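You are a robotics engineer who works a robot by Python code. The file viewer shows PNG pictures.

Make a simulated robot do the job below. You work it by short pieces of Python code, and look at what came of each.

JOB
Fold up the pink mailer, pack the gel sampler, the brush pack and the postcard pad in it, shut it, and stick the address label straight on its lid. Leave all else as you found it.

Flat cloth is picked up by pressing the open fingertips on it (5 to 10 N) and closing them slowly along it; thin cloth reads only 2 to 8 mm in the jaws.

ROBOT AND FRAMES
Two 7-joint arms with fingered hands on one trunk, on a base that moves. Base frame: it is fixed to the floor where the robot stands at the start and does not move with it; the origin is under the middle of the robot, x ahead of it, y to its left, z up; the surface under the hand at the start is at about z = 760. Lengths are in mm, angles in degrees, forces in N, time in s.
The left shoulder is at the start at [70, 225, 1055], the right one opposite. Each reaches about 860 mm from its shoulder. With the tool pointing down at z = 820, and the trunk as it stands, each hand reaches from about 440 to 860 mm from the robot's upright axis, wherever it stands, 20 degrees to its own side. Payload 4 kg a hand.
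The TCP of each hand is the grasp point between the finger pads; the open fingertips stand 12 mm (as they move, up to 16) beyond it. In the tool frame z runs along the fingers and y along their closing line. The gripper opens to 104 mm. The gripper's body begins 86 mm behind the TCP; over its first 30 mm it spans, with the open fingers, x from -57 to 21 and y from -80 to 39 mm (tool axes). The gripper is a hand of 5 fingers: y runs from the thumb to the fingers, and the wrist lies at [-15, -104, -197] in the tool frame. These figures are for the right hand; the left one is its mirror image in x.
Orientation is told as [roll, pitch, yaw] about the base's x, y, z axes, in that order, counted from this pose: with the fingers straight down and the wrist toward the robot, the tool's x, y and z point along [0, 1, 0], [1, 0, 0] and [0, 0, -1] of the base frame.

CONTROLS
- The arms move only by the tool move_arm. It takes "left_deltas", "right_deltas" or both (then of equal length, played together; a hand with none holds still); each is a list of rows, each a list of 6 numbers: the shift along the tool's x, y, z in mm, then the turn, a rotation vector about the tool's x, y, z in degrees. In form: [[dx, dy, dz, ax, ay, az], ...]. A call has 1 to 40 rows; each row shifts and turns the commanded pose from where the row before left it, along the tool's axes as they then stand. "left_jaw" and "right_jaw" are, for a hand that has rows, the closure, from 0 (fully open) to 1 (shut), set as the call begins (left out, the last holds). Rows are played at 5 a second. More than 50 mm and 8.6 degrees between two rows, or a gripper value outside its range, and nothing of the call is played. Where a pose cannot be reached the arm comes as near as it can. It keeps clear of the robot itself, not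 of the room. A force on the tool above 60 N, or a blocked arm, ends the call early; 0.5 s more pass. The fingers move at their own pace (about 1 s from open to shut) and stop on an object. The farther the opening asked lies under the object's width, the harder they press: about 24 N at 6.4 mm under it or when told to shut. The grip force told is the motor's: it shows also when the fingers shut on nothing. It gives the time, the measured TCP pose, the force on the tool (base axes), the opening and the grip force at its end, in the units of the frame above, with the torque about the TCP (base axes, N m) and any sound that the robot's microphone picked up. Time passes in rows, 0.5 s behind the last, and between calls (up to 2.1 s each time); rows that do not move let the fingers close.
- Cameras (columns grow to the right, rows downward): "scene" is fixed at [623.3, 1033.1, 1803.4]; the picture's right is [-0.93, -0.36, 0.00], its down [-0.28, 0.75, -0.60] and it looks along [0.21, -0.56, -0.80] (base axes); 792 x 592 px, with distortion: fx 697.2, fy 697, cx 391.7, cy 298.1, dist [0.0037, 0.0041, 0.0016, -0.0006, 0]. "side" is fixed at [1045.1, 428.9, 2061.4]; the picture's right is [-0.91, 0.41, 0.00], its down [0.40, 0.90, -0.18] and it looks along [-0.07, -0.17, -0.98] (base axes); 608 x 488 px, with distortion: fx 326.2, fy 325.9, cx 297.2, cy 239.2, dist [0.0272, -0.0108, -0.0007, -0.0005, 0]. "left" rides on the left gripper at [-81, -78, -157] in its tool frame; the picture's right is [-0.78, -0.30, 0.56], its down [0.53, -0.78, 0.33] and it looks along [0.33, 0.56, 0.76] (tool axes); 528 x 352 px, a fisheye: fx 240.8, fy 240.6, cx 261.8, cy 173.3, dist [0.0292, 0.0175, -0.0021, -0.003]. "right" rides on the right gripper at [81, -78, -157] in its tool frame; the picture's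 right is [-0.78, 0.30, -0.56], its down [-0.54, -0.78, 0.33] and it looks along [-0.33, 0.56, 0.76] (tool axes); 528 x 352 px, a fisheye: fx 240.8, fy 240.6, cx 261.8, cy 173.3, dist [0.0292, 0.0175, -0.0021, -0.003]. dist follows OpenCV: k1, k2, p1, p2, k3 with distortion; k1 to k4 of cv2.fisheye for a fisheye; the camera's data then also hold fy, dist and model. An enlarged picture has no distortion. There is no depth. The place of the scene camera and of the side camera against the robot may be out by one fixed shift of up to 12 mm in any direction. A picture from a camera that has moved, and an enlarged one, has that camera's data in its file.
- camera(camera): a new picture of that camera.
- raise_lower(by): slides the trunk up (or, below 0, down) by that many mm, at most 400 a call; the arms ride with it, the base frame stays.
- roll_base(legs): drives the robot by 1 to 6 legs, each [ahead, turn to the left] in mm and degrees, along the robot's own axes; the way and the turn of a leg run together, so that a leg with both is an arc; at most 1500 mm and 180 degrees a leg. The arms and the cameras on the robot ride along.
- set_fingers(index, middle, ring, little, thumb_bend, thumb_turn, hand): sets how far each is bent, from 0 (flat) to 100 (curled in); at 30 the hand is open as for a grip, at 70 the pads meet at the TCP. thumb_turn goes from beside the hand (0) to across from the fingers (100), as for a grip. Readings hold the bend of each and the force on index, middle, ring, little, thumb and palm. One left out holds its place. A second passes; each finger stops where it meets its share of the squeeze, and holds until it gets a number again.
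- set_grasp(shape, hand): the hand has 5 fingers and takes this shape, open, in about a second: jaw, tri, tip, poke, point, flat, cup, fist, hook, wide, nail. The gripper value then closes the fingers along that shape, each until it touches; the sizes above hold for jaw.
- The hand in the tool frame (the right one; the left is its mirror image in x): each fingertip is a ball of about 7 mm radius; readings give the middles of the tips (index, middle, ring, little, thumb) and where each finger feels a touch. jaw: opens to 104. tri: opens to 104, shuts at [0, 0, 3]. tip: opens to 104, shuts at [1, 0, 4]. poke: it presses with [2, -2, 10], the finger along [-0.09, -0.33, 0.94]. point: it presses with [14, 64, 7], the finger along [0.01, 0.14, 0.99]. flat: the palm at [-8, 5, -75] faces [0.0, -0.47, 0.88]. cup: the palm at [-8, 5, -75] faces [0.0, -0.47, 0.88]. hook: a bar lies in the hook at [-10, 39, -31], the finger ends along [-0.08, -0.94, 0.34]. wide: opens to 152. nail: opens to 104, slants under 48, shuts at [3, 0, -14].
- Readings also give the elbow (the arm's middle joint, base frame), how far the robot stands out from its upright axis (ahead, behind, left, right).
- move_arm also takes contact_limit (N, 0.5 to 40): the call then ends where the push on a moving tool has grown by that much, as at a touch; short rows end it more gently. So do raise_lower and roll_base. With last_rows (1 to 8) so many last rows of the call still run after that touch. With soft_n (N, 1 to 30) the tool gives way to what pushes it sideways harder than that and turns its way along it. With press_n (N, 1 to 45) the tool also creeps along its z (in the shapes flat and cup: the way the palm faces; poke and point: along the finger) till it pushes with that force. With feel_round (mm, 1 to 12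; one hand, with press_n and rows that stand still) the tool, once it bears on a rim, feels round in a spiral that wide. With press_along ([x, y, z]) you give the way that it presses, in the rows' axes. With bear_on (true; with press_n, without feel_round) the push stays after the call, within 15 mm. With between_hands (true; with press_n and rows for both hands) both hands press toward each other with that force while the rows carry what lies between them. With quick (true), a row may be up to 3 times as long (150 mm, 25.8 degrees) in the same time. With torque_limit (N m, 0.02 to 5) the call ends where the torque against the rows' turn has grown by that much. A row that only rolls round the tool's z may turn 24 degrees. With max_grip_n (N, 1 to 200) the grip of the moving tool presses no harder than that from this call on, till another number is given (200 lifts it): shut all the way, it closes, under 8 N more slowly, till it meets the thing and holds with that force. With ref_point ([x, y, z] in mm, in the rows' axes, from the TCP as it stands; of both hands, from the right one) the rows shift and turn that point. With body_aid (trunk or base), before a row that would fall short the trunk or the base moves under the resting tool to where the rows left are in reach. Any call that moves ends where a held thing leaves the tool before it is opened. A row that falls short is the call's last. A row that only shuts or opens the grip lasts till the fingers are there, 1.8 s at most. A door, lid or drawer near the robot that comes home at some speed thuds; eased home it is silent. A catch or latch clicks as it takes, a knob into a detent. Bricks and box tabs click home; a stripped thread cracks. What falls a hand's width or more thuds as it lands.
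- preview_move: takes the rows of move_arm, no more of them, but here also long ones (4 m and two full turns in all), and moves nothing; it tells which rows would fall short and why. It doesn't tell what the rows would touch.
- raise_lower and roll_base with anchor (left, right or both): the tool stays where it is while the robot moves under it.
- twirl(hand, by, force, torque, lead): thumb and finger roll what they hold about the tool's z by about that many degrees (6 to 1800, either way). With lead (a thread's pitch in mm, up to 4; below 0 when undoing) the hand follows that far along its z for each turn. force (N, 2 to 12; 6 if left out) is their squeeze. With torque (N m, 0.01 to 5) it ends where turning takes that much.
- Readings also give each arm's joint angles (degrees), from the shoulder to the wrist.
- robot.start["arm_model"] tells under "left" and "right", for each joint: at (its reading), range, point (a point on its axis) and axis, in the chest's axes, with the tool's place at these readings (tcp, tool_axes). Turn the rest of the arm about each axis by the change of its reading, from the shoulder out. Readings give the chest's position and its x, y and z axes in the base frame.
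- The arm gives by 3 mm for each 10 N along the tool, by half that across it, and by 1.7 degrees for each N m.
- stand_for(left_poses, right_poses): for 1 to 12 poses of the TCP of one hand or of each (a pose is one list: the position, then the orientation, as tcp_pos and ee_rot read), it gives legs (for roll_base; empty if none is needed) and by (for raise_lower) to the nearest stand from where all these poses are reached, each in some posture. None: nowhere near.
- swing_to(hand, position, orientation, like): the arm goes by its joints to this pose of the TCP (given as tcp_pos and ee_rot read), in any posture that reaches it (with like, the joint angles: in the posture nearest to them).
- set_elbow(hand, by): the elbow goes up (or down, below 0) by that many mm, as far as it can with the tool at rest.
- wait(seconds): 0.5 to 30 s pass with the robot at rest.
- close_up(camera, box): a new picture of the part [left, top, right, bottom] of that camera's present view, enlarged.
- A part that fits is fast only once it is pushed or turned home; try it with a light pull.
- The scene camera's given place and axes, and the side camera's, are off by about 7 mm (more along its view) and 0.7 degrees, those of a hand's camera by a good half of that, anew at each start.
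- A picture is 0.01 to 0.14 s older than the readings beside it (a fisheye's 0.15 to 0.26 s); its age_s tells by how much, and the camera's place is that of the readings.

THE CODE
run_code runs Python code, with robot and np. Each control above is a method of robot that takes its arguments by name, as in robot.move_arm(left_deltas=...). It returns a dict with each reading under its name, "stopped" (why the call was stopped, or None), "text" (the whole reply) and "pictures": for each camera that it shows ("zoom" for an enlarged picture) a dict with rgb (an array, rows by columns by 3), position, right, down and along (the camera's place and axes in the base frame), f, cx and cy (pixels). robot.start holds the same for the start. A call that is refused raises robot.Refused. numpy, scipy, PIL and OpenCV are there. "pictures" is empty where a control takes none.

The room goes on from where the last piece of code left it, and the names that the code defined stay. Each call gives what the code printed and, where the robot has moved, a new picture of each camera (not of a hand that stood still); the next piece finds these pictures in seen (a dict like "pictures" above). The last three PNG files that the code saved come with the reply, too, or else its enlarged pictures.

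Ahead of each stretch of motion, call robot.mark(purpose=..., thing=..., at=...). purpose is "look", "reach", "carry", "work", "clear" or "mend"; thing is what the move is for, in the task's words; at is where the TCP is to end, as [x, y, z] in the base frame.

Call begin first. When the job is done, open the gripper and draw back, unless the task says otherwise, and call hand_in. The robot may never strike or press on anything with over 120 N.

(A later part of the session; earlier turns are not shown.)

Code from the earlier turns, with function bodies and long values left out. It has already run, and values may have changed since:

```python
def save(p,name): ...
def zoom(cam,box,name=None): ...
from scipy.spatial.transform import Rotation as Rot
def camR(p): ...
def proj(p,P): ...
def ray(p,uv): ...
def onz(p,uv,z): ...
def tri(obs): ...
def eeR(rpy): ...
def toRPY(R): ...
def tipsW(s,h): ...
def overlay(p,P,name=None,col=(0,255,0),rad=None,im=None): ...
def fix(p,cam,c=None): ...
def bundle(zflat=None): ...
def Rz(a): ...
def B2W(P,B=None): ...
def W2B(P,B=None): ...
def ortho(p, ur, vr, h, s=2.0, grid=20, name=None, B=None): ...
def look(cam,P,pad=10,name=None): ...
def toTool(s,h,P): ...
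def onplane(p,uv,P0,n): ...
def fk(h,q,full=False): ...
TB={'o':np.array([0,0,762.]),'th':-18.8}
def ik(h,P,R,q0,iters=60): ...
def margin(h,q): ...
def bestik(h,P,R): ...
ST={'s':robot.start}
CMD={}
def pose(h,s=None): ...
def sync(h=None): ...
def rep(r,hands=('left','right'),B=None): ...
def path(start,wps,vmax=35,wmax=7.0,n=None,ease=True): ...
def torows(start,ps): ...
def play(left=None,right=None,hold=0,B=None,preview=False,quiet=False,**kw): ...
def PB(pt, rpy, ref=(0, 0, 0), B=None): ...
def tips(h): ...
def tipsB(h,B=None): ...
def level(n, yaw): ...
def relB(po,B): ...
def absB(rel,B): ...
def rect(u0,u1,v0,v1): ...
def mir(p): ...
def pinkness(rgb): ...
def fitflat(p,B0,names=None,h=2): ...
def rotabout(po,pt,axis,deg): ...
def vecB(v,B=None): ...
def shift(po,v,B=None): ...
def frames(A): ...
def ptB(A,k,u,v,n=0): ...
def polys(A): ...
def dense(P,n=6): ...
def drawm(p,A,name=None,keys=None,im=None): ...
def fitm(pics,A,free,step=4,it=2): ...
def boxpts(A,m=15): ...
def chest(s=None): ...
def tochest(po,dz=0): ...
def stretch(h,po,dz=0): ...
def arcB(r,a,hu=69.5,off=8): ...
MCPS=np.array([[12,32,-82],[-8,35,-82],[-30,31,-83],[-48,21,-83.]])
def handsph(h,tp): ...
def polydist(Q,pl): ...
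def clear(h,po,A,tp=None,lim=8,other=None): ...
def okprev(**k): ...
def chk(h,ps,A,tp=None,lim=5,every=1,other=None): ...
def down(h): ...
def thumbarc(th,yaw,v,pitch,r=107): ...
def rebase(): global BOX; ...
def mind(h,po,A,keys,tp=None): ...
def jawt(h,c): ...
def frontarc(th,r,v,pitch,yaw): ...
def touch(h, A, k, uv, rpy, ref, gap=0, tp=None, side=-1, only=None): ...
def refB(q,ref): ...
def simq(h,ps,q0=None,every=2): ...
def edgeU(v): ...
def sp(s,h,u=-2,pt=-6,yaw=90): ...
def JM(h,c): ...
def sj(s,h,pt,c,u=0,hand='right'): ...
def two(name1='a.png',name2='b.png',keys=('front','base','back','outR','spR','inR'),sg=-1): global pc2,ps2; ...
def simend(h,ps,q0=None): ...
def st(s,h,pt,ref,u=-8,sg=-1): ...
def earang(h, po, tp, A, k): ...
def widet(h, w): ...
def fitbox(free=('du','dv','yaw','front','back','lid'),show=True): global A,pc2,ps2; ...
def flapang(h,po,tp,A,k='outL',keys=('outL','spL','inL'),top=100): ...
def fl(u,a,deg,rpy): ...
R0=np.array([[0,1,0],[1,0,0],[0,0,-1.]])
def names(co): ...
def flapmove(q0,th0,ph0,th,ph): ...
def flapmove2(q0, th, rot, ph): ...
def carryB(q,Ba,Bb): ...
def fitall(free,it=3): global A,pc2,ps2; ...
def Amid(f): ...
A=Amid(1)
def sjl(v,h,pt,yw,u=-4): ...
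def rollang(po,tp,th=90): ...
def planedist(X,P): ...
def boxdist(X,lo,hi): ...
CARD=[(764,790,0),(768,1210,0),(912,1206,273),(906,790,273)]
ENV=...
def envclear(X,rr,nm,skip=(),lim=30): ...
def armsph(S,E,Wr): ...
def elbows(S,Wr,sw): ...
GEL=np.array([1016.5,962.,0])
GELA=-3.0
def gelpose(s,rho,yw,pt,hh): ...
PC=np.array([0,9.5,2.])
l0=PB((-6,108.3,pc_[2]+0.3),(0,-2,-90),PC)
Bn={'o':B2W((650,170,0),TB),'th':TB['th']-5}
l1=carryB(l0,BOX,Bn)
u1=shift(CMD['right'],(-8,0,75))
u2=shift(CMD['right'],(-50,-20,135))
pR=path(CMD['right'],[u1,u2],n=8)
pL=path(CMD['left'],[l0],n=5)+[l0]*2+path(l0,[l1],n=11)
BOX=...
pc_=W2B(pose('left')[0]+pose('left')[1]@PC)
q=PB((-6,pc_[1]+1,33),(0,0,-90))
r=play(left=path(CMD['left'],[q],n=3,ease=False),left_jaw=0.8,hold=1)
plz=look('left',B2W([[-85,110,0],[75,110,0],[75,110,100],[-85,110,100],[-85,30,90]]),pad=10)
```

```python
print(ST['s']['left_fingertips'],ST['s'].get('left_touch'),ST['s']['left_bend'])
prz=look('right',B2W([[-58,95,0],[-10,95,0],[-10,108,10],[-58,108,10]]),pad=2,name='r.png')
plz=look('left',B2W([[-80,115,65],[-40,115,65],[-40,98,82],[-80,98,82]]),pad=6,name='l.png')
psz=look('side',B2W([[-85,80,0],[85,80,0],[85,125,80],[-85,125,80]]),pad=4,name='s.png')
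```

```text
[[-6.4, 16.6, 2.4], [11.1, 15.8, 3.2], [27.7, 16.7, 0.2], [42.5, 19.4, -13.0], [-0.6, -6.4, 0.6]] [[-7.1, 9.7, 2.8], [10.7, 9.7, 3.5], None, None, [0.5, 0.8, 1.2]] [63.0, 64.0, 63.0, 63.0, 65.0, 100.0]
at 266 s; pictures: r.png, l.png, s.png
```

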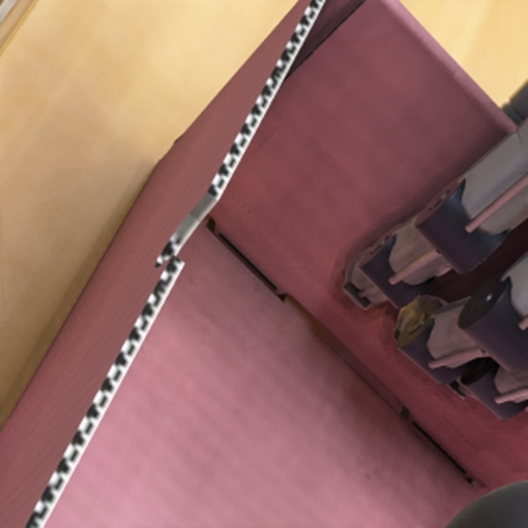

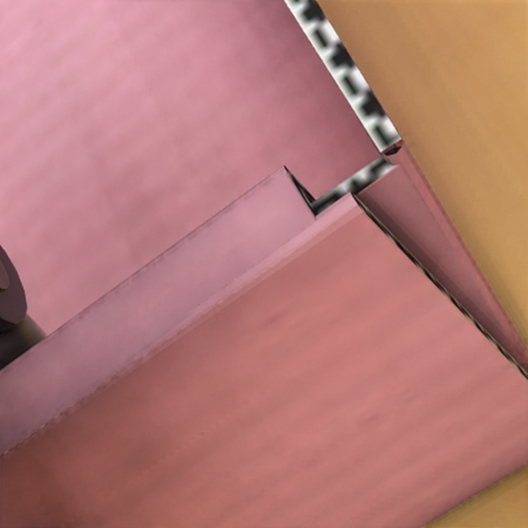

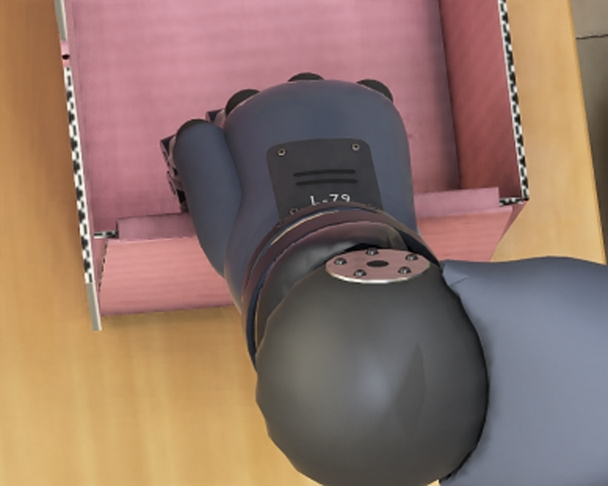

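```python
r=play(left=[CMD['left']]*2,left_jaw=0.74); print(r['left_fingertips'],r.get('left_touch'),r['left_bend'])
prz=look('right',B2W([[-58,95,0],[-10,95,0],[-10,108,10],[-58,108,10]]),pad=2,name='r.png')
plz=look('left',B2W([[-85,110,0],[75,110,0],[75,110,100],[-85,110,100],[-85,30,90]]),pad=10,name='l.png')
```

```text
t 268.5 stopped: None
  left tcpB [ -6.3 110.4  32.5] rpyB [  0.   -0.6 -90.1] F_B [ 0.2 -0.7  0.6] w 24.6 g 0.0 ff [0.0, 0.0, 0.0, 0.0, 0.0, 0.0]
   left_mean force [0.01, 0.25, -0.1]
   right_mean force [-0.17, -0.37, 0.05]
   err left [-0.3 -2.  -0.5] 0.6
   >> left joints allow a turn about the tool's z of: [60.0, -60.0]
[[-6.5, 20.0, 3.8], [10.9, 20.2, 4.1], [28.0, 20.9, -0.4], [42.0, 22.4, -12.5], [0.9, -20.2, 2.7]] None [59.0, 60.0, 59.0, 60.0, 61.0, 100.0]
at 269 s; pictures: scene, left, side, r.png, l.png
```

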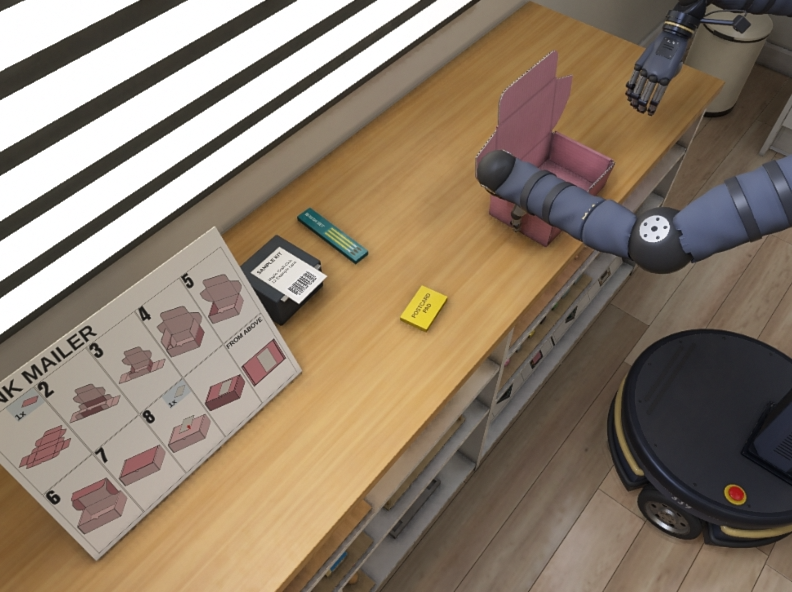

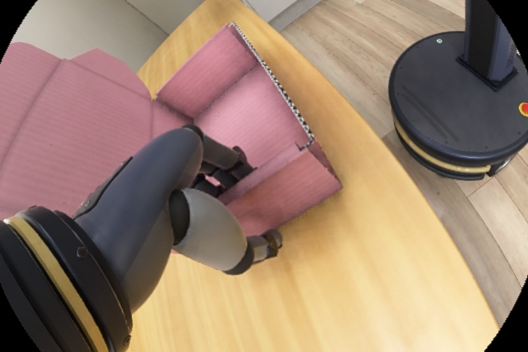

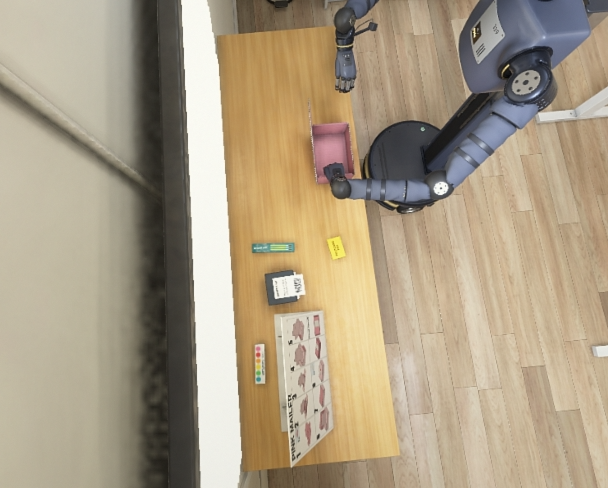

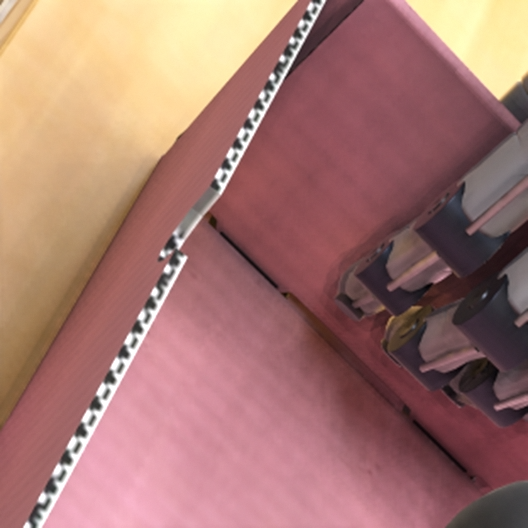

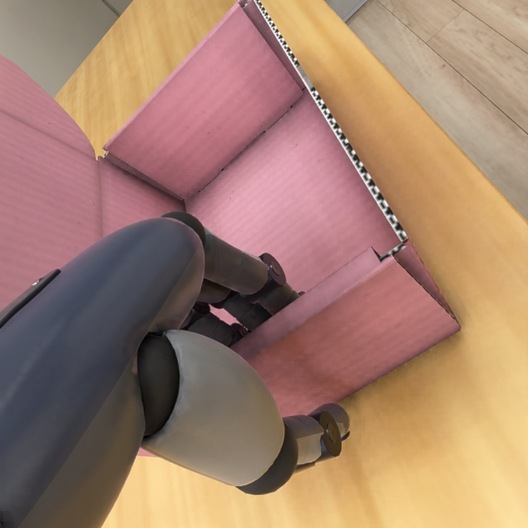

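```python
print([np.round(W2B(onz(plz,px,760+76)),1).tolist() for px in [(373,247),(392,258),(240,342)]])
A['dv']=-4; rebase()
q1=PB((-6,110,48),(0,0,-90)); q2=PB((-5,110.5,86),(0,0,-90)); q3=PB((-4,119,93),(0,0,-90)); q4=PB((-4,128,91),(0,0,-90))
pL=path(CMD['left'],[q1,q2,q3,q4],vmax=16); chk('left',pL,A,lim=3); okprev(left=pL)
r=play(left=pL); print(tipsB('left'))
plz=look('left',B2W([[-85,125,60],[30,125,60],[30,90,100],[-85,90,100]]),pad=10,name='l.png')
psz=look('side',B2W([[-85,80,0],[85,80,0],[85,125,80],[-85,125,80]]),pad=4,name='s.png')
```

```text
[[[-69.1, 102.1, 76.0]], [[-72.7, 110.0, 76.0]], [[-8.6, 102.3, 76.0]]]
BOX TB [655.8 161.1   0. ] -1.29
t 270.3 stopped: None
  left tcpB [ -4.  127.5  91.2] rpyB [  0.   -0.6 -90.1] F_B [0.8 0.5 0.8] w 25.7 g 0.1 ff [0.0, 0.1, 0.0, 0.1, 0.0, 0.0]
   err left [-0.  -0.5  0.2] 0.6
   >> left joints allow a turn about the tool's z of: [300.0, -80.0]
[[ -9.7 106.   86.9]
 [  6.6 108.   87.7]
 [ 24.3 106.7  90. ]
 [ 37.9 105.2 103.9]
 [ -4.3 148.5  87.8]]
at 270 s; pictures: scene, left, side, l.png, s.png
```

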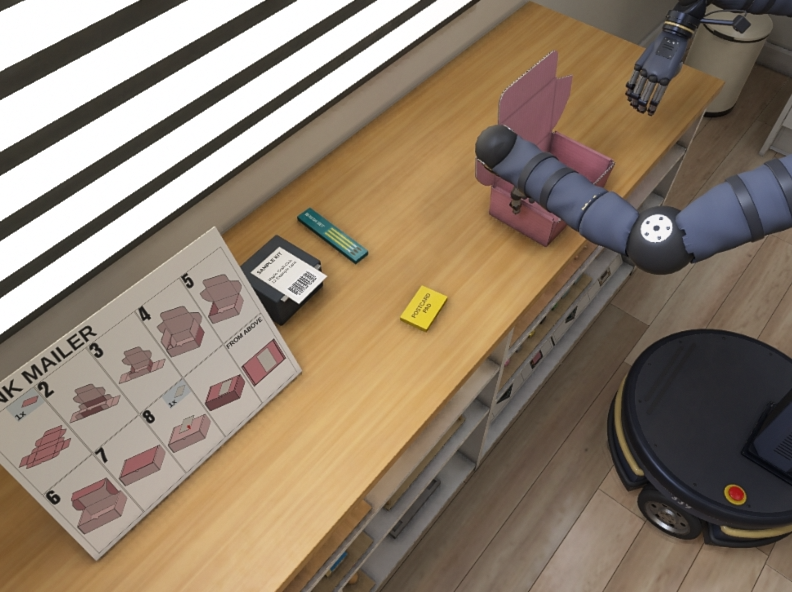

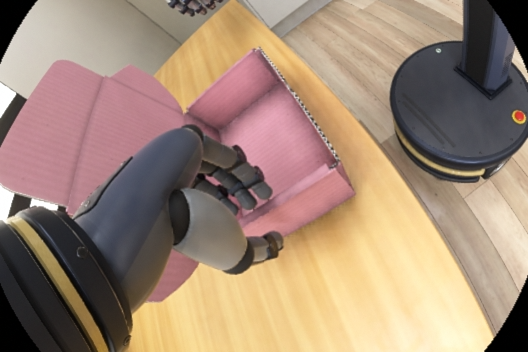

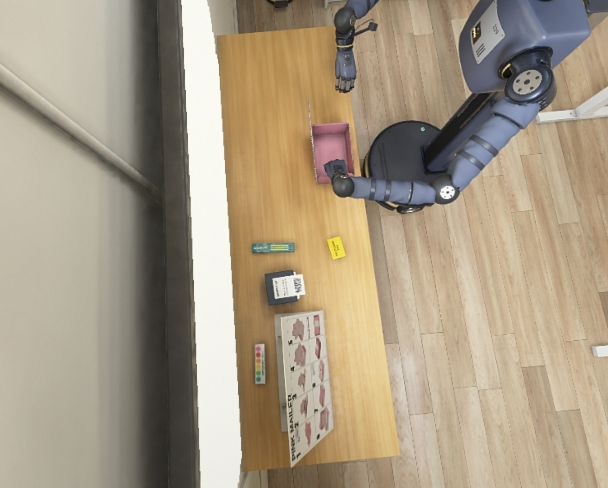

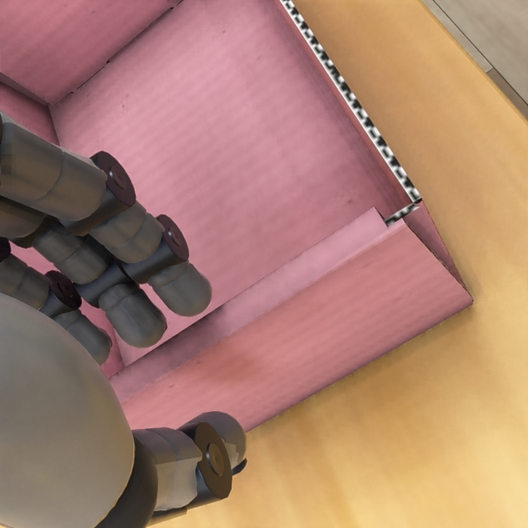

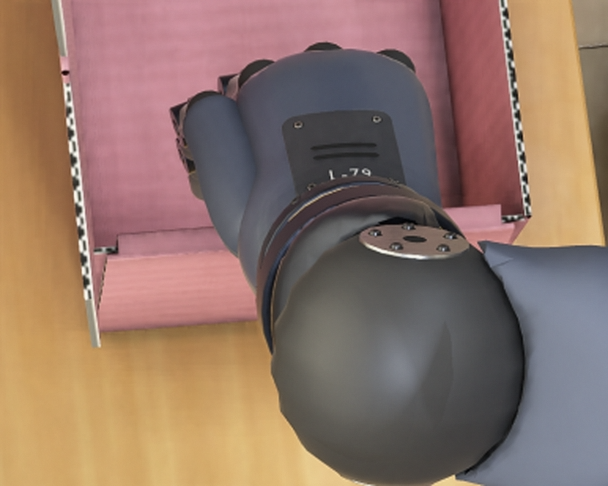

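```python
e=[W2B(onz(plz,px,760+76.5))[0] for px in [(374,207),(160,343),(403,220),(125,403)]]; print(np.round(e,1))
print('tip px',proj(plz,tipsW(ST['s'],'left')[:2]))
vin=e[1][1]; dv=np.clip(vin+2.3-107.0,-4,5); print(dv)
q=shift(CMD['left'],(0,dv,-3))
r=play(left=[q]*8,press_n=8); print(r.get('left_touch'),tipsB('left'))
prz=look('right',B2W([[-58,95,0],[-10,95,0],[-10,108,10],[-58,108,10]]),pad=2,name='r.png')
```

```text
[[-68.2 107.9  76.5]
 [  5.7 107.5  76.5]
 [-72.8 115.7  76.5]
 [ 23.4 118.3  76.5]]
tip px [[178.6 303.3]
 [135.4 337.4]]
2.7995123341747785
t 272.4 stopped: None
  left tcpB [ -4.6 127.2  85.4] rpyB [  0.2  -0.8 -90.2] F_B [-1.5 -0.5  9.3] w 26.5 g 0.1 ff [0.1, 9.1, 0.0, 0.0, 0.0, 0.0]
   left_mean force [-1.82, -0.54, 7.61]
   right_mean force [-0.13, -0.12, -0.1]
   heard click, click
   err left [-0.6 -3.6 -2.6] 0.9
   >> left joints allow a turn about the tool's z of: [300.0, -60.0]
   >> heard: click, click
[None, [9.3, 17.2, 10.8], None, None, None] [[-10.3 105.6  81.2]
 [  6.1 107.1  81.3]
 [ 23.7 106.4  84.4]
 [ 37.2 104.8  98.4]
 [ -4.9 148.1  81.9]]
at 272 s; pictures: scene, left, side, r.png
```

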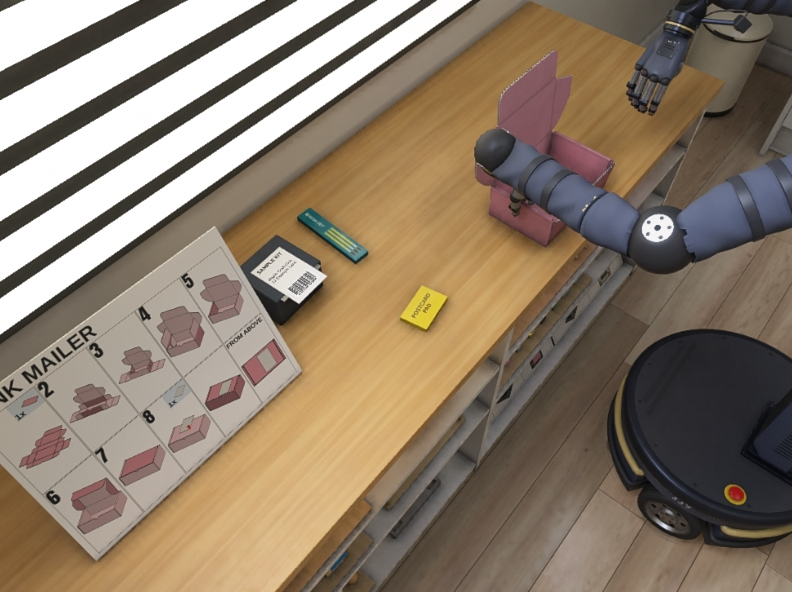

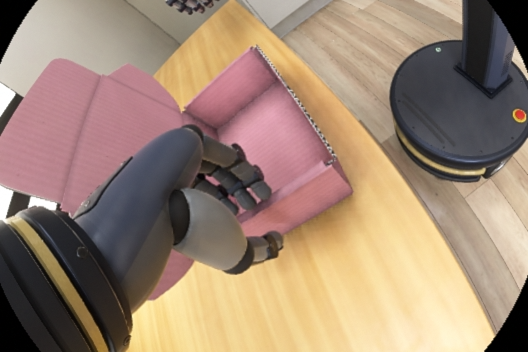

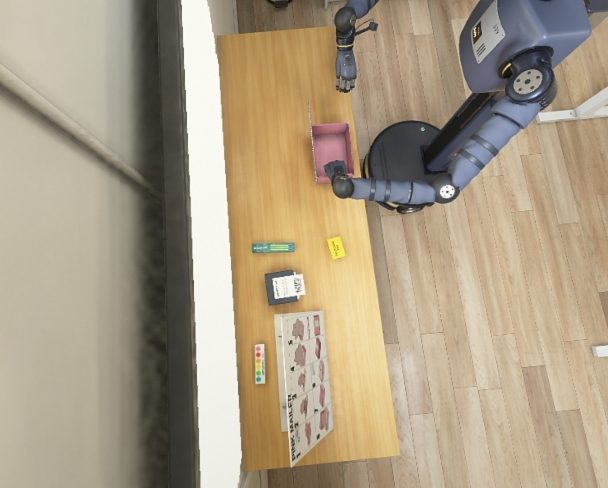

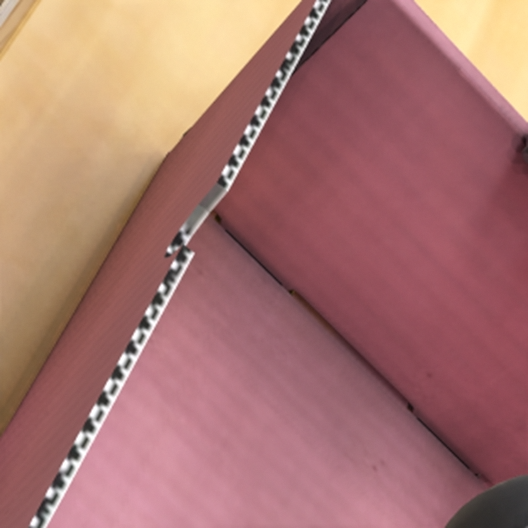

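```python
q=shift(CMD['left'],(-35,10,95)); pL=path(CMD['left'],[shift(CMD['left'],(0,0,25)),q],n=6); okprev(left=pL)
robot.mark(purpose='clear',thing='pink mailer',at=q[0].tolist())
r=play(left=pL); sync()
robot.mark(purpose='reach',thing='gel sampler',at=B2W((1015,935,12),TB).tolist())
r=robot.set_grasp(shape='tip',hand='right'); rep(r,('right',)); print(r['right_fingertips'],r['right_bend'],r['right_joint angles'],r['left_joint angles'])
TIPO=tips('right')
A.update(outL=90,outR=90); fitall(['du','dv','yaw','front','back','lid']); rebase()
p3=look('scene',[pose('right')[0]+d for d in ([80,80,150],[-80,-80,-20],[80,-80,150],[-80,80,-20])],pad=5,name='z.png')
```

```text
t 274.0 stopped: None
  left tcpB [-39.2 139.9 176. ] rpyB [  0.   -0.4 -90. ] F_B [ 0.1 -0.1  0.1] w 26.3 g 0.0 ff [0.0, 0.0, 0.0, 0.0, 0.1, 0.0]
   err left [ 0.4  2.7 -4.4] 0.5
   >> left joints allow a turn about the tool's z of: [300.0, -50.0]
t 274.9 stopped: None
  right tcpB [ -68.5 -236.1  139.4] rpyB [-0.1  0.2 95.9] F_B [0.3 0.4 0.2] w 92.3 g 0.0 ff [0.1, 0.0, 0.0, 0.0, 0.0, 0.0]
[[0.0, 58.1, 1.9], [-8.3, -3.9, -46.5], [-24.6, -6.9, -50.0], [-35.5, -8.1, -57.1], [0.5, -59.9, 1.6]] [31.0, 92.0, 92.0, 93.0, 34.0, 97.0] [45.9, 35.8, -55.2, 94.8, 83.9, -72.7, -51.1] [47.5, 51.5, -46.1, 82.0, -80.2, 82.5, 107.0]
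{'pitch': 0.0, 'dh': 0.0, 'du': 1.5, 'front': 86.2, 'dv': 1.6, 'yaw': 0.7, 'back': 82.5, 'lid': 2.4, 'outL': 90.0, 'outR': 90.0, 'duR': 2.9, 'feR': 89.0, 'beR': 89.0, 'spR': 90.0, 'inR': 88.0, 'beL': 90.0, 'feL': 90.0, 'roll': 0.0, 'spL': 90.0, 'inL': 89.0}
BOX TB [657.4 162.7   0. ] -0.56
at 277 s; pictures: scene, right, left, side, a.png, b.png, z.png
```

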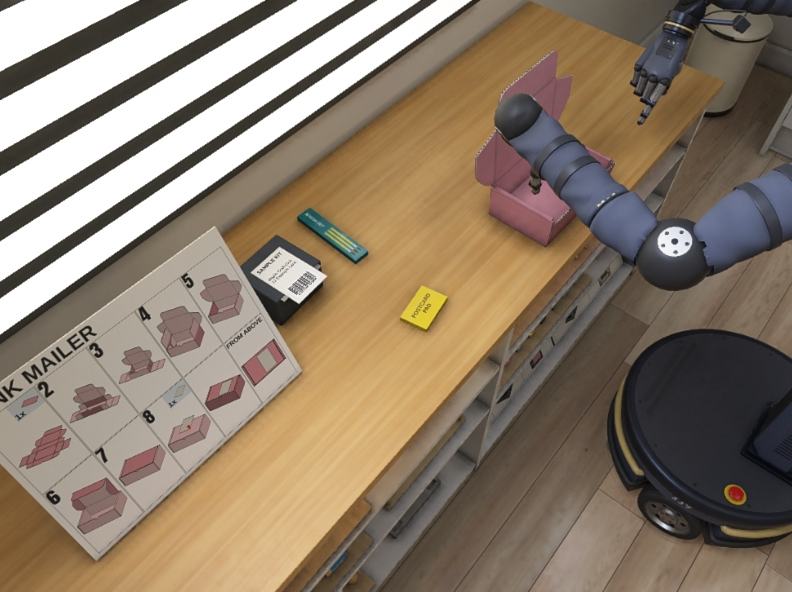

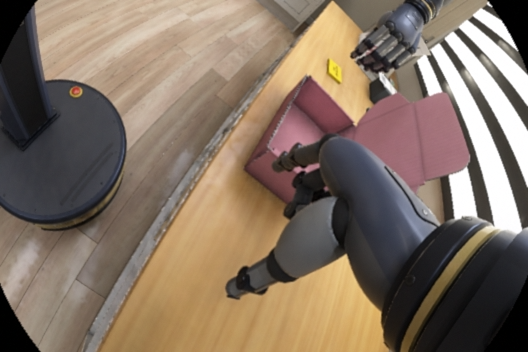

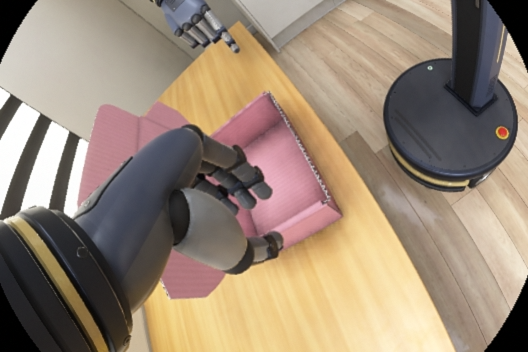

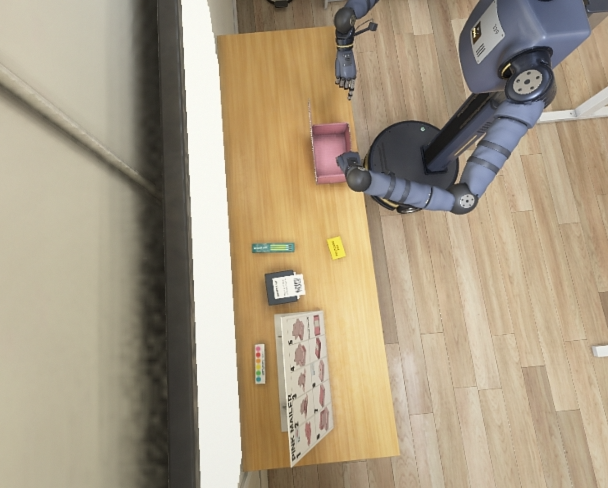

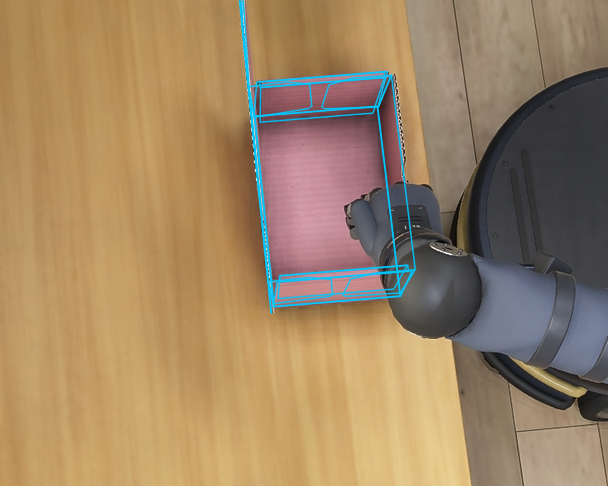

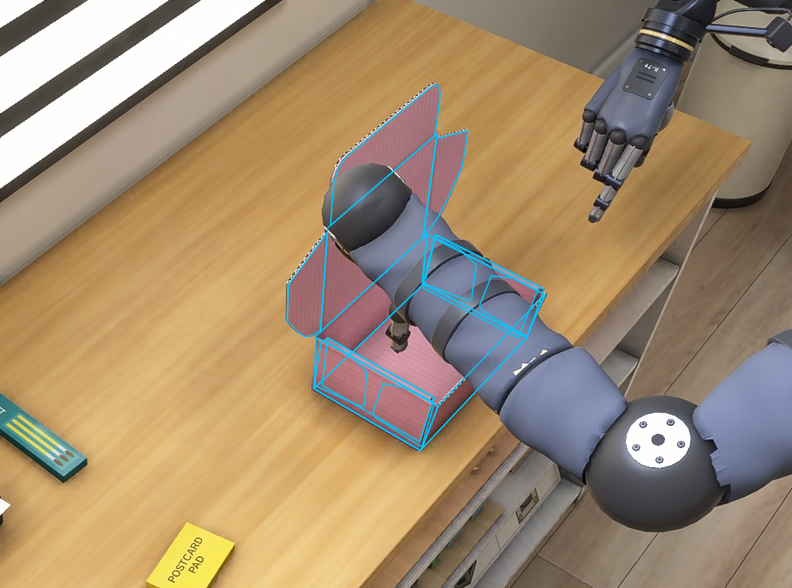

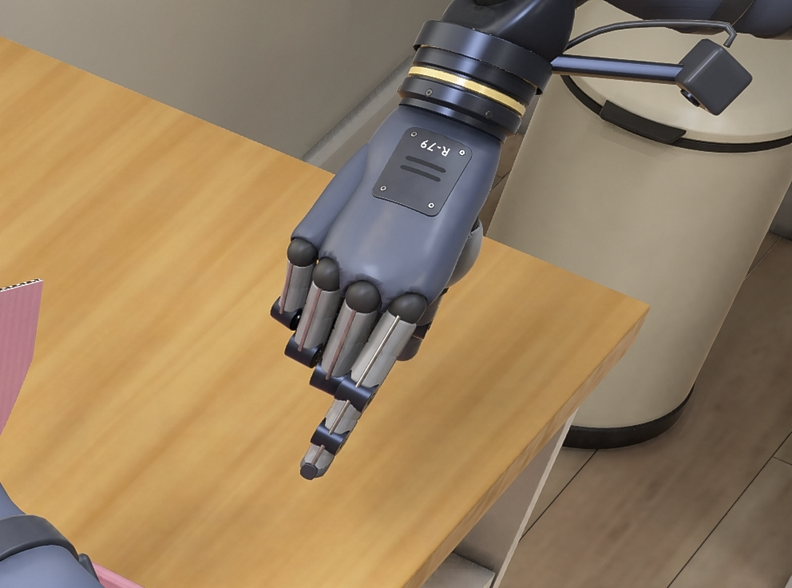

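```python
def tipsph(h,w):
    # spheres of the hand in shape tip, opened to w
    t=jawt('right',1-w/104); t[0,0]=0.5; t[1:4]=[[-8.3,-3.9,-46.5],[-24.6,-6.9,-50],[-35.5,-8.1,-57]]
    C,rr,nm=handsph('right',t); k=np.array([not x.startswith(('middle','ring','little')) for x in nm]); C=list(C[k]);rr=list(rr[k]);nm=list(np.array(nm)[k])
    for i,(n_,zz) in enumerate((('middle',-22.5),('ring',-26.5),('little',-37)),1):
        pip=np.array([t[i,0]-2,29-2*i,zz]); dip=np.array([t[i,0],2-i,zz-2])
        for a,b in((MCPS[i],pip),(pip,dip),(dip,t[i])):
            for p in np.linspace(a,b,4): C.append(p); rr.append(9.5); nm.append(n_+'K')
    return np.array(C)*[1 if h=='right' else -1,1,1],np.array(rr),nm
def armclear(h,q,stand,sph,lim=60,skip=('T/table','M/table','K/table')):
    # stand: u,v,heading,chest height over the table (TB frame)
    P,Rt,pts,_=fk(h,q,True); Q=Rz(stand[2]); o=np.array([stand[0],stand[1],stand[3]],float)
    pts=o+pts@Q.T; X,rr,nm=armsph(pts[1],pts[3],pts[5]); C,r2,n2=sph
    return envclear(np.vstack([X,o+(P+C@Rt.T)@Q.T]),np.r_[rr,r2],nm+list(n2),skip=skip,lim=lim),pts
def inchest(po,stand):
    Q=Rz(stand[2]); return Q.T@(po[0]-[stand[0],stand[1],stand[3]]),Q.T@po[1]
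SP=tipsph('right',58); out=[]
seeds=[[40,60,-60,60,80,-70,-30],[30,85,-75,60,100,-70,-30],[20,45,-30,60,40,-70,0],[20,100,-90,60,110,-70,-30]]
for stand in [(240,v,hd,z) for v,hd in((440,72),(480,72),(520,72),(520,60),(560,60),(560,72),(600,50)) for z in (250,330)]:
    for rho,yw in((27,12),(27,18)):
        po=gelpose(-35,rho,yw,2,15)
        for sd in seeds:
            q,ok=ik('right',*inchest(po,stand),sd)
            if ok:
                c,pts=armclear('right',q,stand,SP,skip=('T/table','M/table','K/table','/foot'))
                out.append((min(c.values()),stand,rho,yw,round(margin('right',q)),np.round(q).astype(int).tolist(),np.round(pts[3]).tolist(),dict(list(c.items())[:3])))
out.sort(key=lambda x:-x[0])
for o in out[:16]: print(o)
```

```text
(15, (240, 480, 72, 250), 27, 18, 57, [59, 62, -49, 59, 58, -52, 62], [793.0, 532.0, 175.0], {'fore/card': 15, 'cam/card': 26, 'wrist/card': 27})
(15, (240, 480, 72, 250), 27, 18, 57, [53, 59, -36, 59, 52, -56, 58], [786.0, 537.0, 154.0], {'fore/card': 15, 'cam/card': 26, 'wrist/card': 27})
(15, (240, 520, 72, 250), 27, 18, 64, [53, 70, -48, 68, 61, -51, 64], [799.0, 528.0, 183.0], {'fore/card': 15, 'cam/card': 26, 'wrist/card': 27})
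(15, (240, 520, 72, 250), 27, 18, 66, [59, 71, -57, 68, 64, -48, 66], [802.0, 527.0, 196.0], {'fore/card': 15, 'cam/card': 25, 'wrist/card': 27})
(15, (240, 520, 72, 250), 27, 18, 61, [47, 67, -38, 68, 58, -54, 62], [796.0, 531.0, 168.0], {'fore/card': 15, 'cam/card': 26, 'wrist/card': 27})
(15, (240, 560, 60, 250), 27, 18, 61, [61, 55, -51, 64, 57, -54, 59], [788.0, 536.0, 163.0], {'fore/card': 15, 'cam/card': 26, 'wrist/card': 27})
(15, (240, 560, 60, 250), 27, 18, 56, [54, 50, -35, 64, 49, -59, 55], [777.0, 546.0, 135.0], {'fore/card': 15, 'fore/disp': 23, 'cam/card': 25})
(15, (240, 560, 72, 250), 27, 18, 66, [42, 76, -40, 74, 64, -49, 65], [800.0, 528.0, 192.0], {'fore/card': 15, 'cam/card': 26, 'wrist/card': 27})
(14, (240, 480, 72, 250), 27, 18, 57, [63, 64, -58, 59, 62, -50, 63], [796.0, 530.0, 187.0], {'fore/card': 14, 'cam/card': 25, 'wrist/card': 27})
(14, (240, 520, 60, 250), 27, 18, 53, [65, 48, -52, 55, 55, -54, 58], [781.0, 540.0, 164.0], {'fore/card': 14, 'cam/card': 26, 'wrist/card': 27})
(14, (240, 560, 60, 250), 27, 18, 62, [64, 56, -57, 64, 60, -52, 61], [791.0, 533.0, 174.0], {'fore/card': 14, 'cam/card': 25, 'wrist/card': 27})
(14, (240, 560, 72, 250), 27, 18, 67, [46, 77, -46, 74, 65, -48, 66], [801.0, 527.0, 200.0], {'fore/card': 14, 'cam/card': 26, 'wrist/card': 27})
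(14, (240, 560, 72, 250), 27, 18, 68, [54, 79, -56, 74, 67, -46, 67], [803.0, 527.0, 210.0], {'fore/card': 14, 'cam/card': 25, 'wrist/card': 27})
(13, (240, 440, 72, 250), 27, 18, 47, [65, 54, -52, 49, 56, -52, 58], [781.0, 539.0, 175.0], {'fore/card': 13, 'cam/card': 26, 'wrist/card': 27})
(13, (240, 440, 72, 250), 27, 18, 47, [68, 56, -59, 49, 60, -50, 60], [784.0, 536.0, 185.0], {'fore/card': 13, 'cam/card': 25, 'wrist/card': 27})
(13, (240, 440, 72, 250), 27, 18, 47, [59, 51, -35, 49, 47, -56, 54], [772.0, 547.0, 153.0], {'fore/card': 13, 'cam/card': 26, 'wrist/card': 27})
at 277 s; pictures: none, as the robot has not moved
```

```python
def TBpose(po): return B2W(po[0],TB),Rz(TB['th'])@po[1]
def toTB(po): return W2B(po[0],TB),Rz(-TB['th'])@po[1]
def curstand(s=None):
    s=s or ST['s']; c,Rc=chest(); c=W2B(c,TB); return (c[0],c[1],np.degrees(np.arctan2(Rc[1,0],Rc[0,0]))-TB['th'],c[2])
def fromchest(P,Rm):
    c,Rc=chest(); return c+Rc@np.asarray(P,float),Rc@Rm
print(curstand())
S1=(240,490,72,250)
G=gelpose(-38,29,17,2,15); GR=G[1]
AP=[(np.array([935,690,150.]),GR),(np.array([1005,775,95.]),GR),(np.array([1014,860,52.]),GR),(G[0]+[0,-8,28],GR),G]
trav=(np.array([450,-290,-150.]),Rz(-25)@Rot.from_rotvec([15,0,0],degrees=True).as_matrix()@R0)
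pT=path(CMD['right'],[shift(CMD['right'],(-20,-60,90)),fromchest(*trav)],vmax=40,wmax=8); print(len(pT))
q=np.array(ST['s']['right_joint angles'])
for po in pT: q,ok=ik('right',*tochest(po),q)
print(ok,np.round(q),np.round(fk('right',q,True)[2][3]))
qT=q.copy()
for i,po in enumerate(path(trav,[inchest(AP[0],S1)])): q,ok=ik('right',*po,q)
c,pts=armclear('right',q,S1,SP); print(ok,np.round(q),np.round(pts[3]),dict(list(c.items())[:3]))
for i,po in enumerate(path(AP[0],AP[1:],vmax=25)):
    q,ok=ik('right',*inchest(po,S1),q); c,pts=armclear('right',q,S1,SP,skip=('T/table','M/table','K/table'))
    if i%2: print(ok,np.round(po[0]),np.round(q),np.round(pts[3]),dict(list(c.items())[:3]))
```

```text
(np.float64(101.23913624287376), np.float64(17.87980125160349), np.float64(0.11320720079196178), np.float64(494.49999999999994))
20
True [ 46.  76. -33. 137.  59. -86.  83.] [ 147. -542.  -52.]
True [ 47. 122. -56. 109.  91. -38.  69.] [716. 293. 369.] {'indexT/disp': 60}
True [955. 705. 139.] [ 45. 117. -54. 104.  90. -38.  68.] [734. 309. 355.] {'thumbT/disp': 51, 'indexT/disp': 52}
True [986. 736. 118.] [ 42. 109. -51.  96.  87. -40.  67.] [762. 340. 326.] {'thumbT/disp': 30, 'thumbM/disp': 42, 'ringK/disp': 51}
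True [1004.  771.   97.] [ 40. 100. -45.  89.  82. -43.  67.] [783. 371. 290.] {'thumbT/disp': 20, 'cam/card': 23, 'thumbM/disp': 26}
True [1010.  809.   74.] [ 40.  90. -41.  83.  74. -47.  67.] [796. 405. 249.] {'cam/card': 0, 'bracket/card': 18, 'ringK/wall': 31}
True [1014.  852.   54.] [ 44.  79. -39.  77.  66. -51.  66.] [801. 447. 208.] {'cam/card': 9, 'bracket/card': 27, 'ringK/wall': 28}
True [1014.  902.   47.] [ 51.  69. -39.  69.  59. -55.  64.] [798. 500. 179.] {'cam/card': 12, 'wrist/card': 16, 'fore/card': 17}
True [1015.  923.   25.] [ 52.  64. -40.  64.  56. -54.  63.] [794. 523. 167.] {'fore/card': 16, 'thumbT/foot': 17, 'cam/card': 22}
at 277 s; pictures: none, as the robot has not moved
```

```python
Lret=fromchest((430,280,-210),Rz(-55)@R0)
pL=path(CMD['left'],[Lret],n=len(pT)); print(simend('left',pL)); 
chk('right',pT,A,lim=25); chk('left',pL,A,lim=25)
play(left=pL,right=pT,preview=True)
qa=np.array(simend('left',pL)[2],float); Ltrav=fromchest((440,260,-210),R0); qb,ok=ik('left',*tochest(Ltrav),[20,45,-45,115,30,-70,60]); print(ok,np.round(qb))
for f in np.linspace(0,1,7):
    P,Rt=fk('left',qa+(qb-qa)*f); po=fromchest(P,Rt); print(np.round(W2B(po[0],TB)),clear('left',po,A,lim=60))
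```

```text
(True, 12, [40, 80, -38, 122, -84, 61, 160])
20 rows: every row is in reach
left fingertips at the last pose, as now bent (base frame): [[598.0, 89.0, 1042.0], [614.0, 94.0, 1042.0], [631.0, 98.0, 1045.0], [645.0, 100.0, 1058.0], [592.0, 131.0, 1043.0]]
right fingertips at the last pose, as now bent (base frame): [[477.0, -475.0, 1102.0], [417.0, -447.0, 1147.0], [403.0, -458.0, 1151.0], [394.0, -466.0, 1155.0], [392.0, -394.0, 1102.0]]
True [ 35.  64. -31. 137.  49. -89.  54.]
[531. 300. 285.] {}
[553. 195. 367.] {}
[587. 163. 461.] {}
[634. 193. 503.] {}
[663. 239. 463.] {}
[637. 268. 369.] {}
[541. 279. 285.] {}
at 279 s; pictures: scene, side
```

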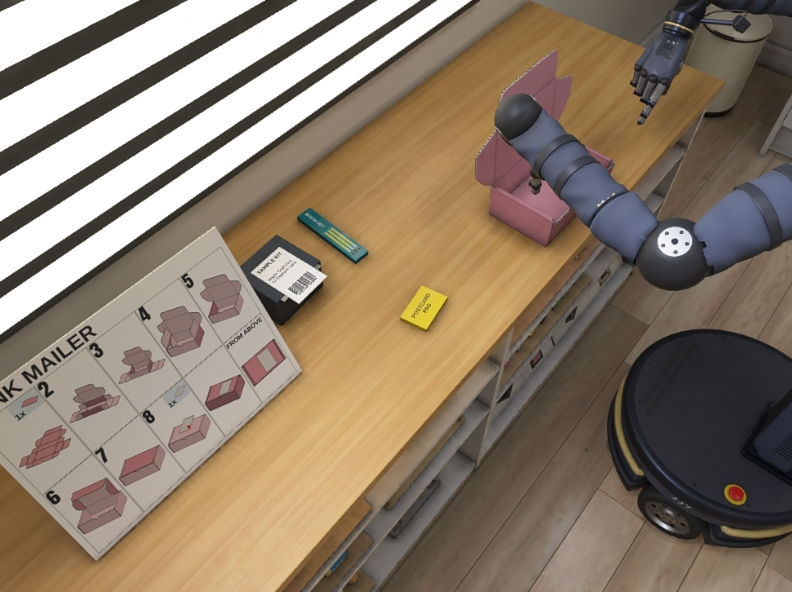

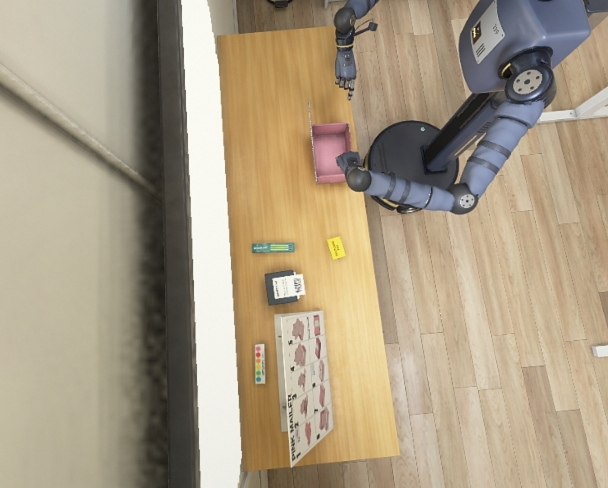

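```python
qa=np.array(ST['s']['left_joint angles'],float)
Ltrav=fromchest((470,270,-150),eeR((0,-35,0))); qb,ok=ik('left',*tochest(Ltrav),[15,40,-35,120,30,-50,50]); print(ok,np.round(qb))
a=pose('left')[0]; b=Ltrav[0]
for f in np.linspace(0,1,9):
    P,Rt=fk('left',qa+(qb-qa)*f); po=fromchest(P,Rt); t=np.clip((po[0]-a)@(b-a)/((b-a)@(b-a)),0,1); print(np.round(W2B(po[0],TB)),round(np.linalg.norm(po[0]-a-t*(b-a))),clear('left',po,A,lim=70))
```

```text
False [  2.  60.  -3. 144.  19. -64.  51.]
[619. 301. 175.] 2 {}
[647. 229. 225.] 80 {'littleT/tuck': 61, 'littleM/tuck': 63, 'littleP/tuck': 68, 'ringT/tuck': 69}
[667. 189. 297.] 132 {'ringT/tuck': 70}
[680. 183. 368.] 154 {}
[687. 203. 419.] 163 {}
[687. 235. 439.] 159 {}
[673. 265. 427.] 134 {}
[642. 285. 390.] 84 {}
[586. 294. 341.] 14 {}
at 279 s; pictures: none, as the robot has not moved
```

```python
Ltrav=fromchest((510,270,-200),eeR((0,-25,0))); qb,ok=ik('left',*tochest(Ltrav),[15,40,-35,120,30,-50,50]); print(ok,np.round(qb))
b=Ltrav[0]; worst=99
for f in np.linspace(0,1,9):
    P,Rt=fk('left',qa+(qb-qa)*f); po=fromchest(P,Rt); t=np.clip((po[0]-a)@(b-a)/((b-a)@(b-a)),0,1); c=clear('left',po,A,lim=70); worst=min([worst]+list(c.values())); print(np.round(W2B(po[0],TB)),round(np.linalg.norm(po[0]-a-t*(b-a))),c)
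if ok and worst>40:
    robot.mark(purpose='clear',thing='pink mailer',at=Ltrav[0].tolist())
    r=robot.swing_to(hand='left',position=Ltrav[0].tolist(),orientation=list(map(float,toRPY(Ltrav[1]))),like=qb.tolist()); rep(r,('left',),TB); print(r['left_joint angles']); sync()
    if not r['stopped']:
        robot.mark(purpose='reach',thing='gel sampler',at=B2W(G[0],TB).tolist())
        pT=path(CMD['right'],[shift(CMD['right'],(-20,-60,90)),fromchest(*trav)],vmax=40,wmax=8.2); okprev(right=pT)
        r=play(right=pT,B=TB,right_jaw=0.42); print(r['right_joint angles'],W2B(r['right_elbow'],TB),r['stands out'],r['right_fingertips'])
```

```text
True [ 16.  60. -21. 136.  20. -69.  53.]
[619. 301. 175.] 2 {}
[652. 230. 223.] 76 {'littleT/tuck': 56, 'littleM/tuck': 58, 'littleP/tuck': 63, 'ringT/tuck': 64, 'ringM/tuck': 66, 'ringT/lid': 68, 'littleT/lid': 68}
[677. 188. 291.] 121 {'ringT/tuck': 57, 'middleT/tuck': 65, 'littleT/tuck': 65, 'ringM/tuck': 68, 'thumbT/tuck': 68}
[696. 179. 356.] 153 {}
[710. 196. 400.] 172 {}
[715. 226. 412.] 169 {}
[705. 256. 391.] 139 {}
[671. 277. 346.] 81 {}
[611. 289. 294.] 0 {}
t 283.4 stopped: None
  left tcpB [610.5 289.2 294.2] rpyB [  0.2 -25.1   0.3] F_B [0.4 0.6 0.4] w 26.3 g 0.1 ff [0.1, 0.0, 0.0, 0.0, 0.0, 0.1]
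[17.0, 60.8, -21.8, 136.3, 19.2, -68.8, 54.4]
t 287.9 stopped: None
  right tcpB [ 552.4 -273.2  344. ] rpyB [ 15.   -0.1 -24.8] F_B [-0.2 -0.5 -0.2] w 61.2 g 0.1 ff [0.0, 0.0, 0.1, 0.0, 0.0, 0.0]
   err right [ 0.6 -1.8 -0.1] 0.1
   >> right joints allow a turn about the tool's z of: [90.0, -240.0]
[45.2, 75.9, -33.1, 137.1, 58.2, -85.9, 82.8] [ 246.9 -524.   442.8] [552.0, 270.0, 589.0, 617.0] [[0.4, 36.6, 4.3], [-8.6, -4.2, -46.5], [-24.9, -6.4, -54.7], [-36.8, -7.3, -61.9], [-0.3, -37.7, 2.4]]
at 288 s; pictures: scene, right, left, side
```

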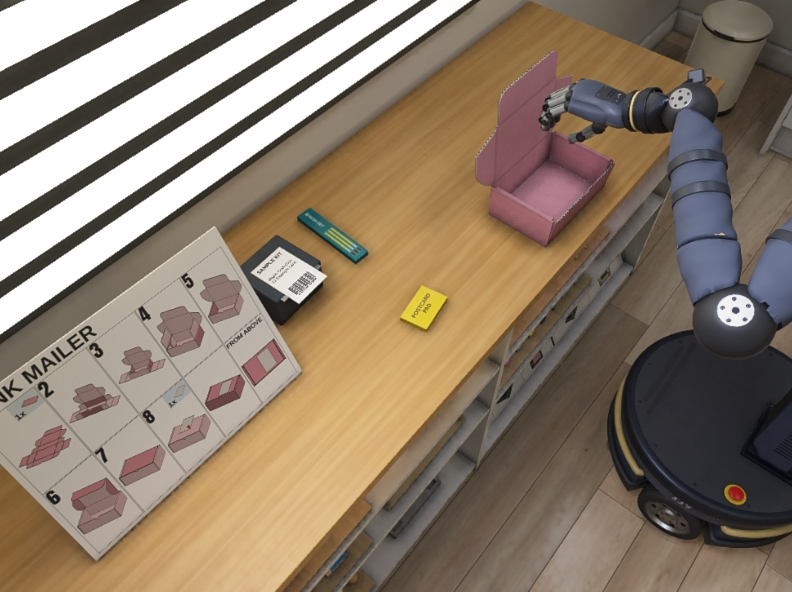

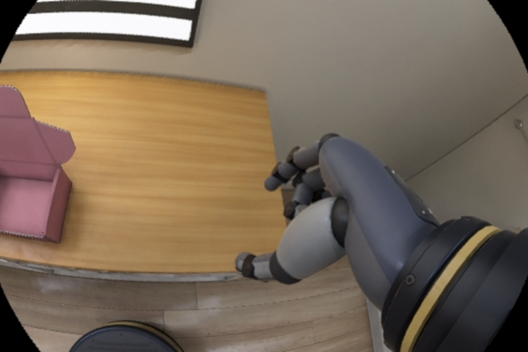

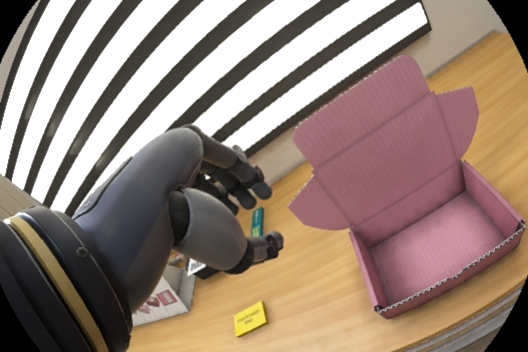

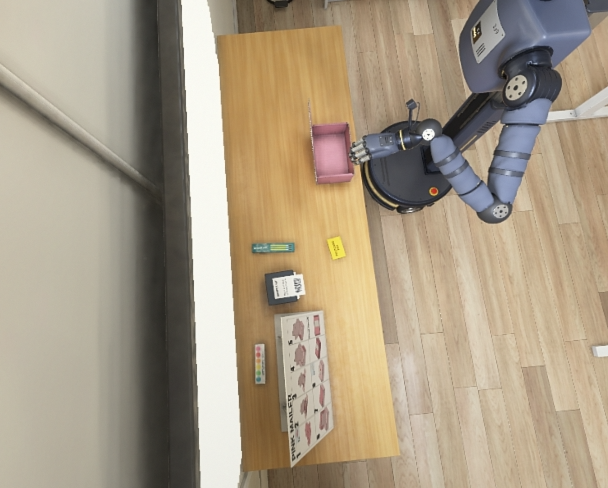

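```python
def basepose():
    x,y,hd=ST['s']['robot x, y, heading']; p=W2B([x,y,760],TB); return p[0],p[1],hd-TB['th']
bu,bv,bh=basepose(); d=np.array([240-bu,490-bv]); ang=np.degrees(np.arctan2(d[1],d[0])); print(bu,bv,bh,ang,np.linalg.norm(d))
r=robot.roll_base(legs=[[0,float(ang-bh)],[float(np.linalg.norm(d)),0]]); rep(r,B=TB); sync(); print(basepose(),curstand(),W2B(r['right_elbow'],TB))
for l in r['text'].split('\n'):
    if not l.startswith(('time','left_','right_','trunk','robot x','stands','chest')): print(l)
```

```text
102.53021380635339 13.776982863582948 0.1999999999999993 73.89832574747885 495.66753390416756
t 294.4 stopped: None
  left tcpB [ 111.5 1061.3  293.5] rpyB [  0.  -25.1  74.5] F_B [-0.3 -0.5 -0.4] w 26.3 g 0.1 ff [0.0, 0.0, 0.0, 0.1, 0.1, 0.0]
  right tcpB [635.3 853.4 344. ] rpyB [15.  -0.1 49.5] F_B [-0.1  0.2  0.2] w 61.2 g 0.0 ff [0.1, 0.0, 0.0, 0.0, 0.1, 0.0]
(np.float64(233.01184747932763), np.float64(494.683453265086), 74.5) (np.float64(235.6523914948637), np.float64(497.1669039495202), np.float64(74.41069549975053), np.float64(495.90000000000003)) [793.9 491.9 441.6]
at 294 s; pictures: scene, right, left, side
```

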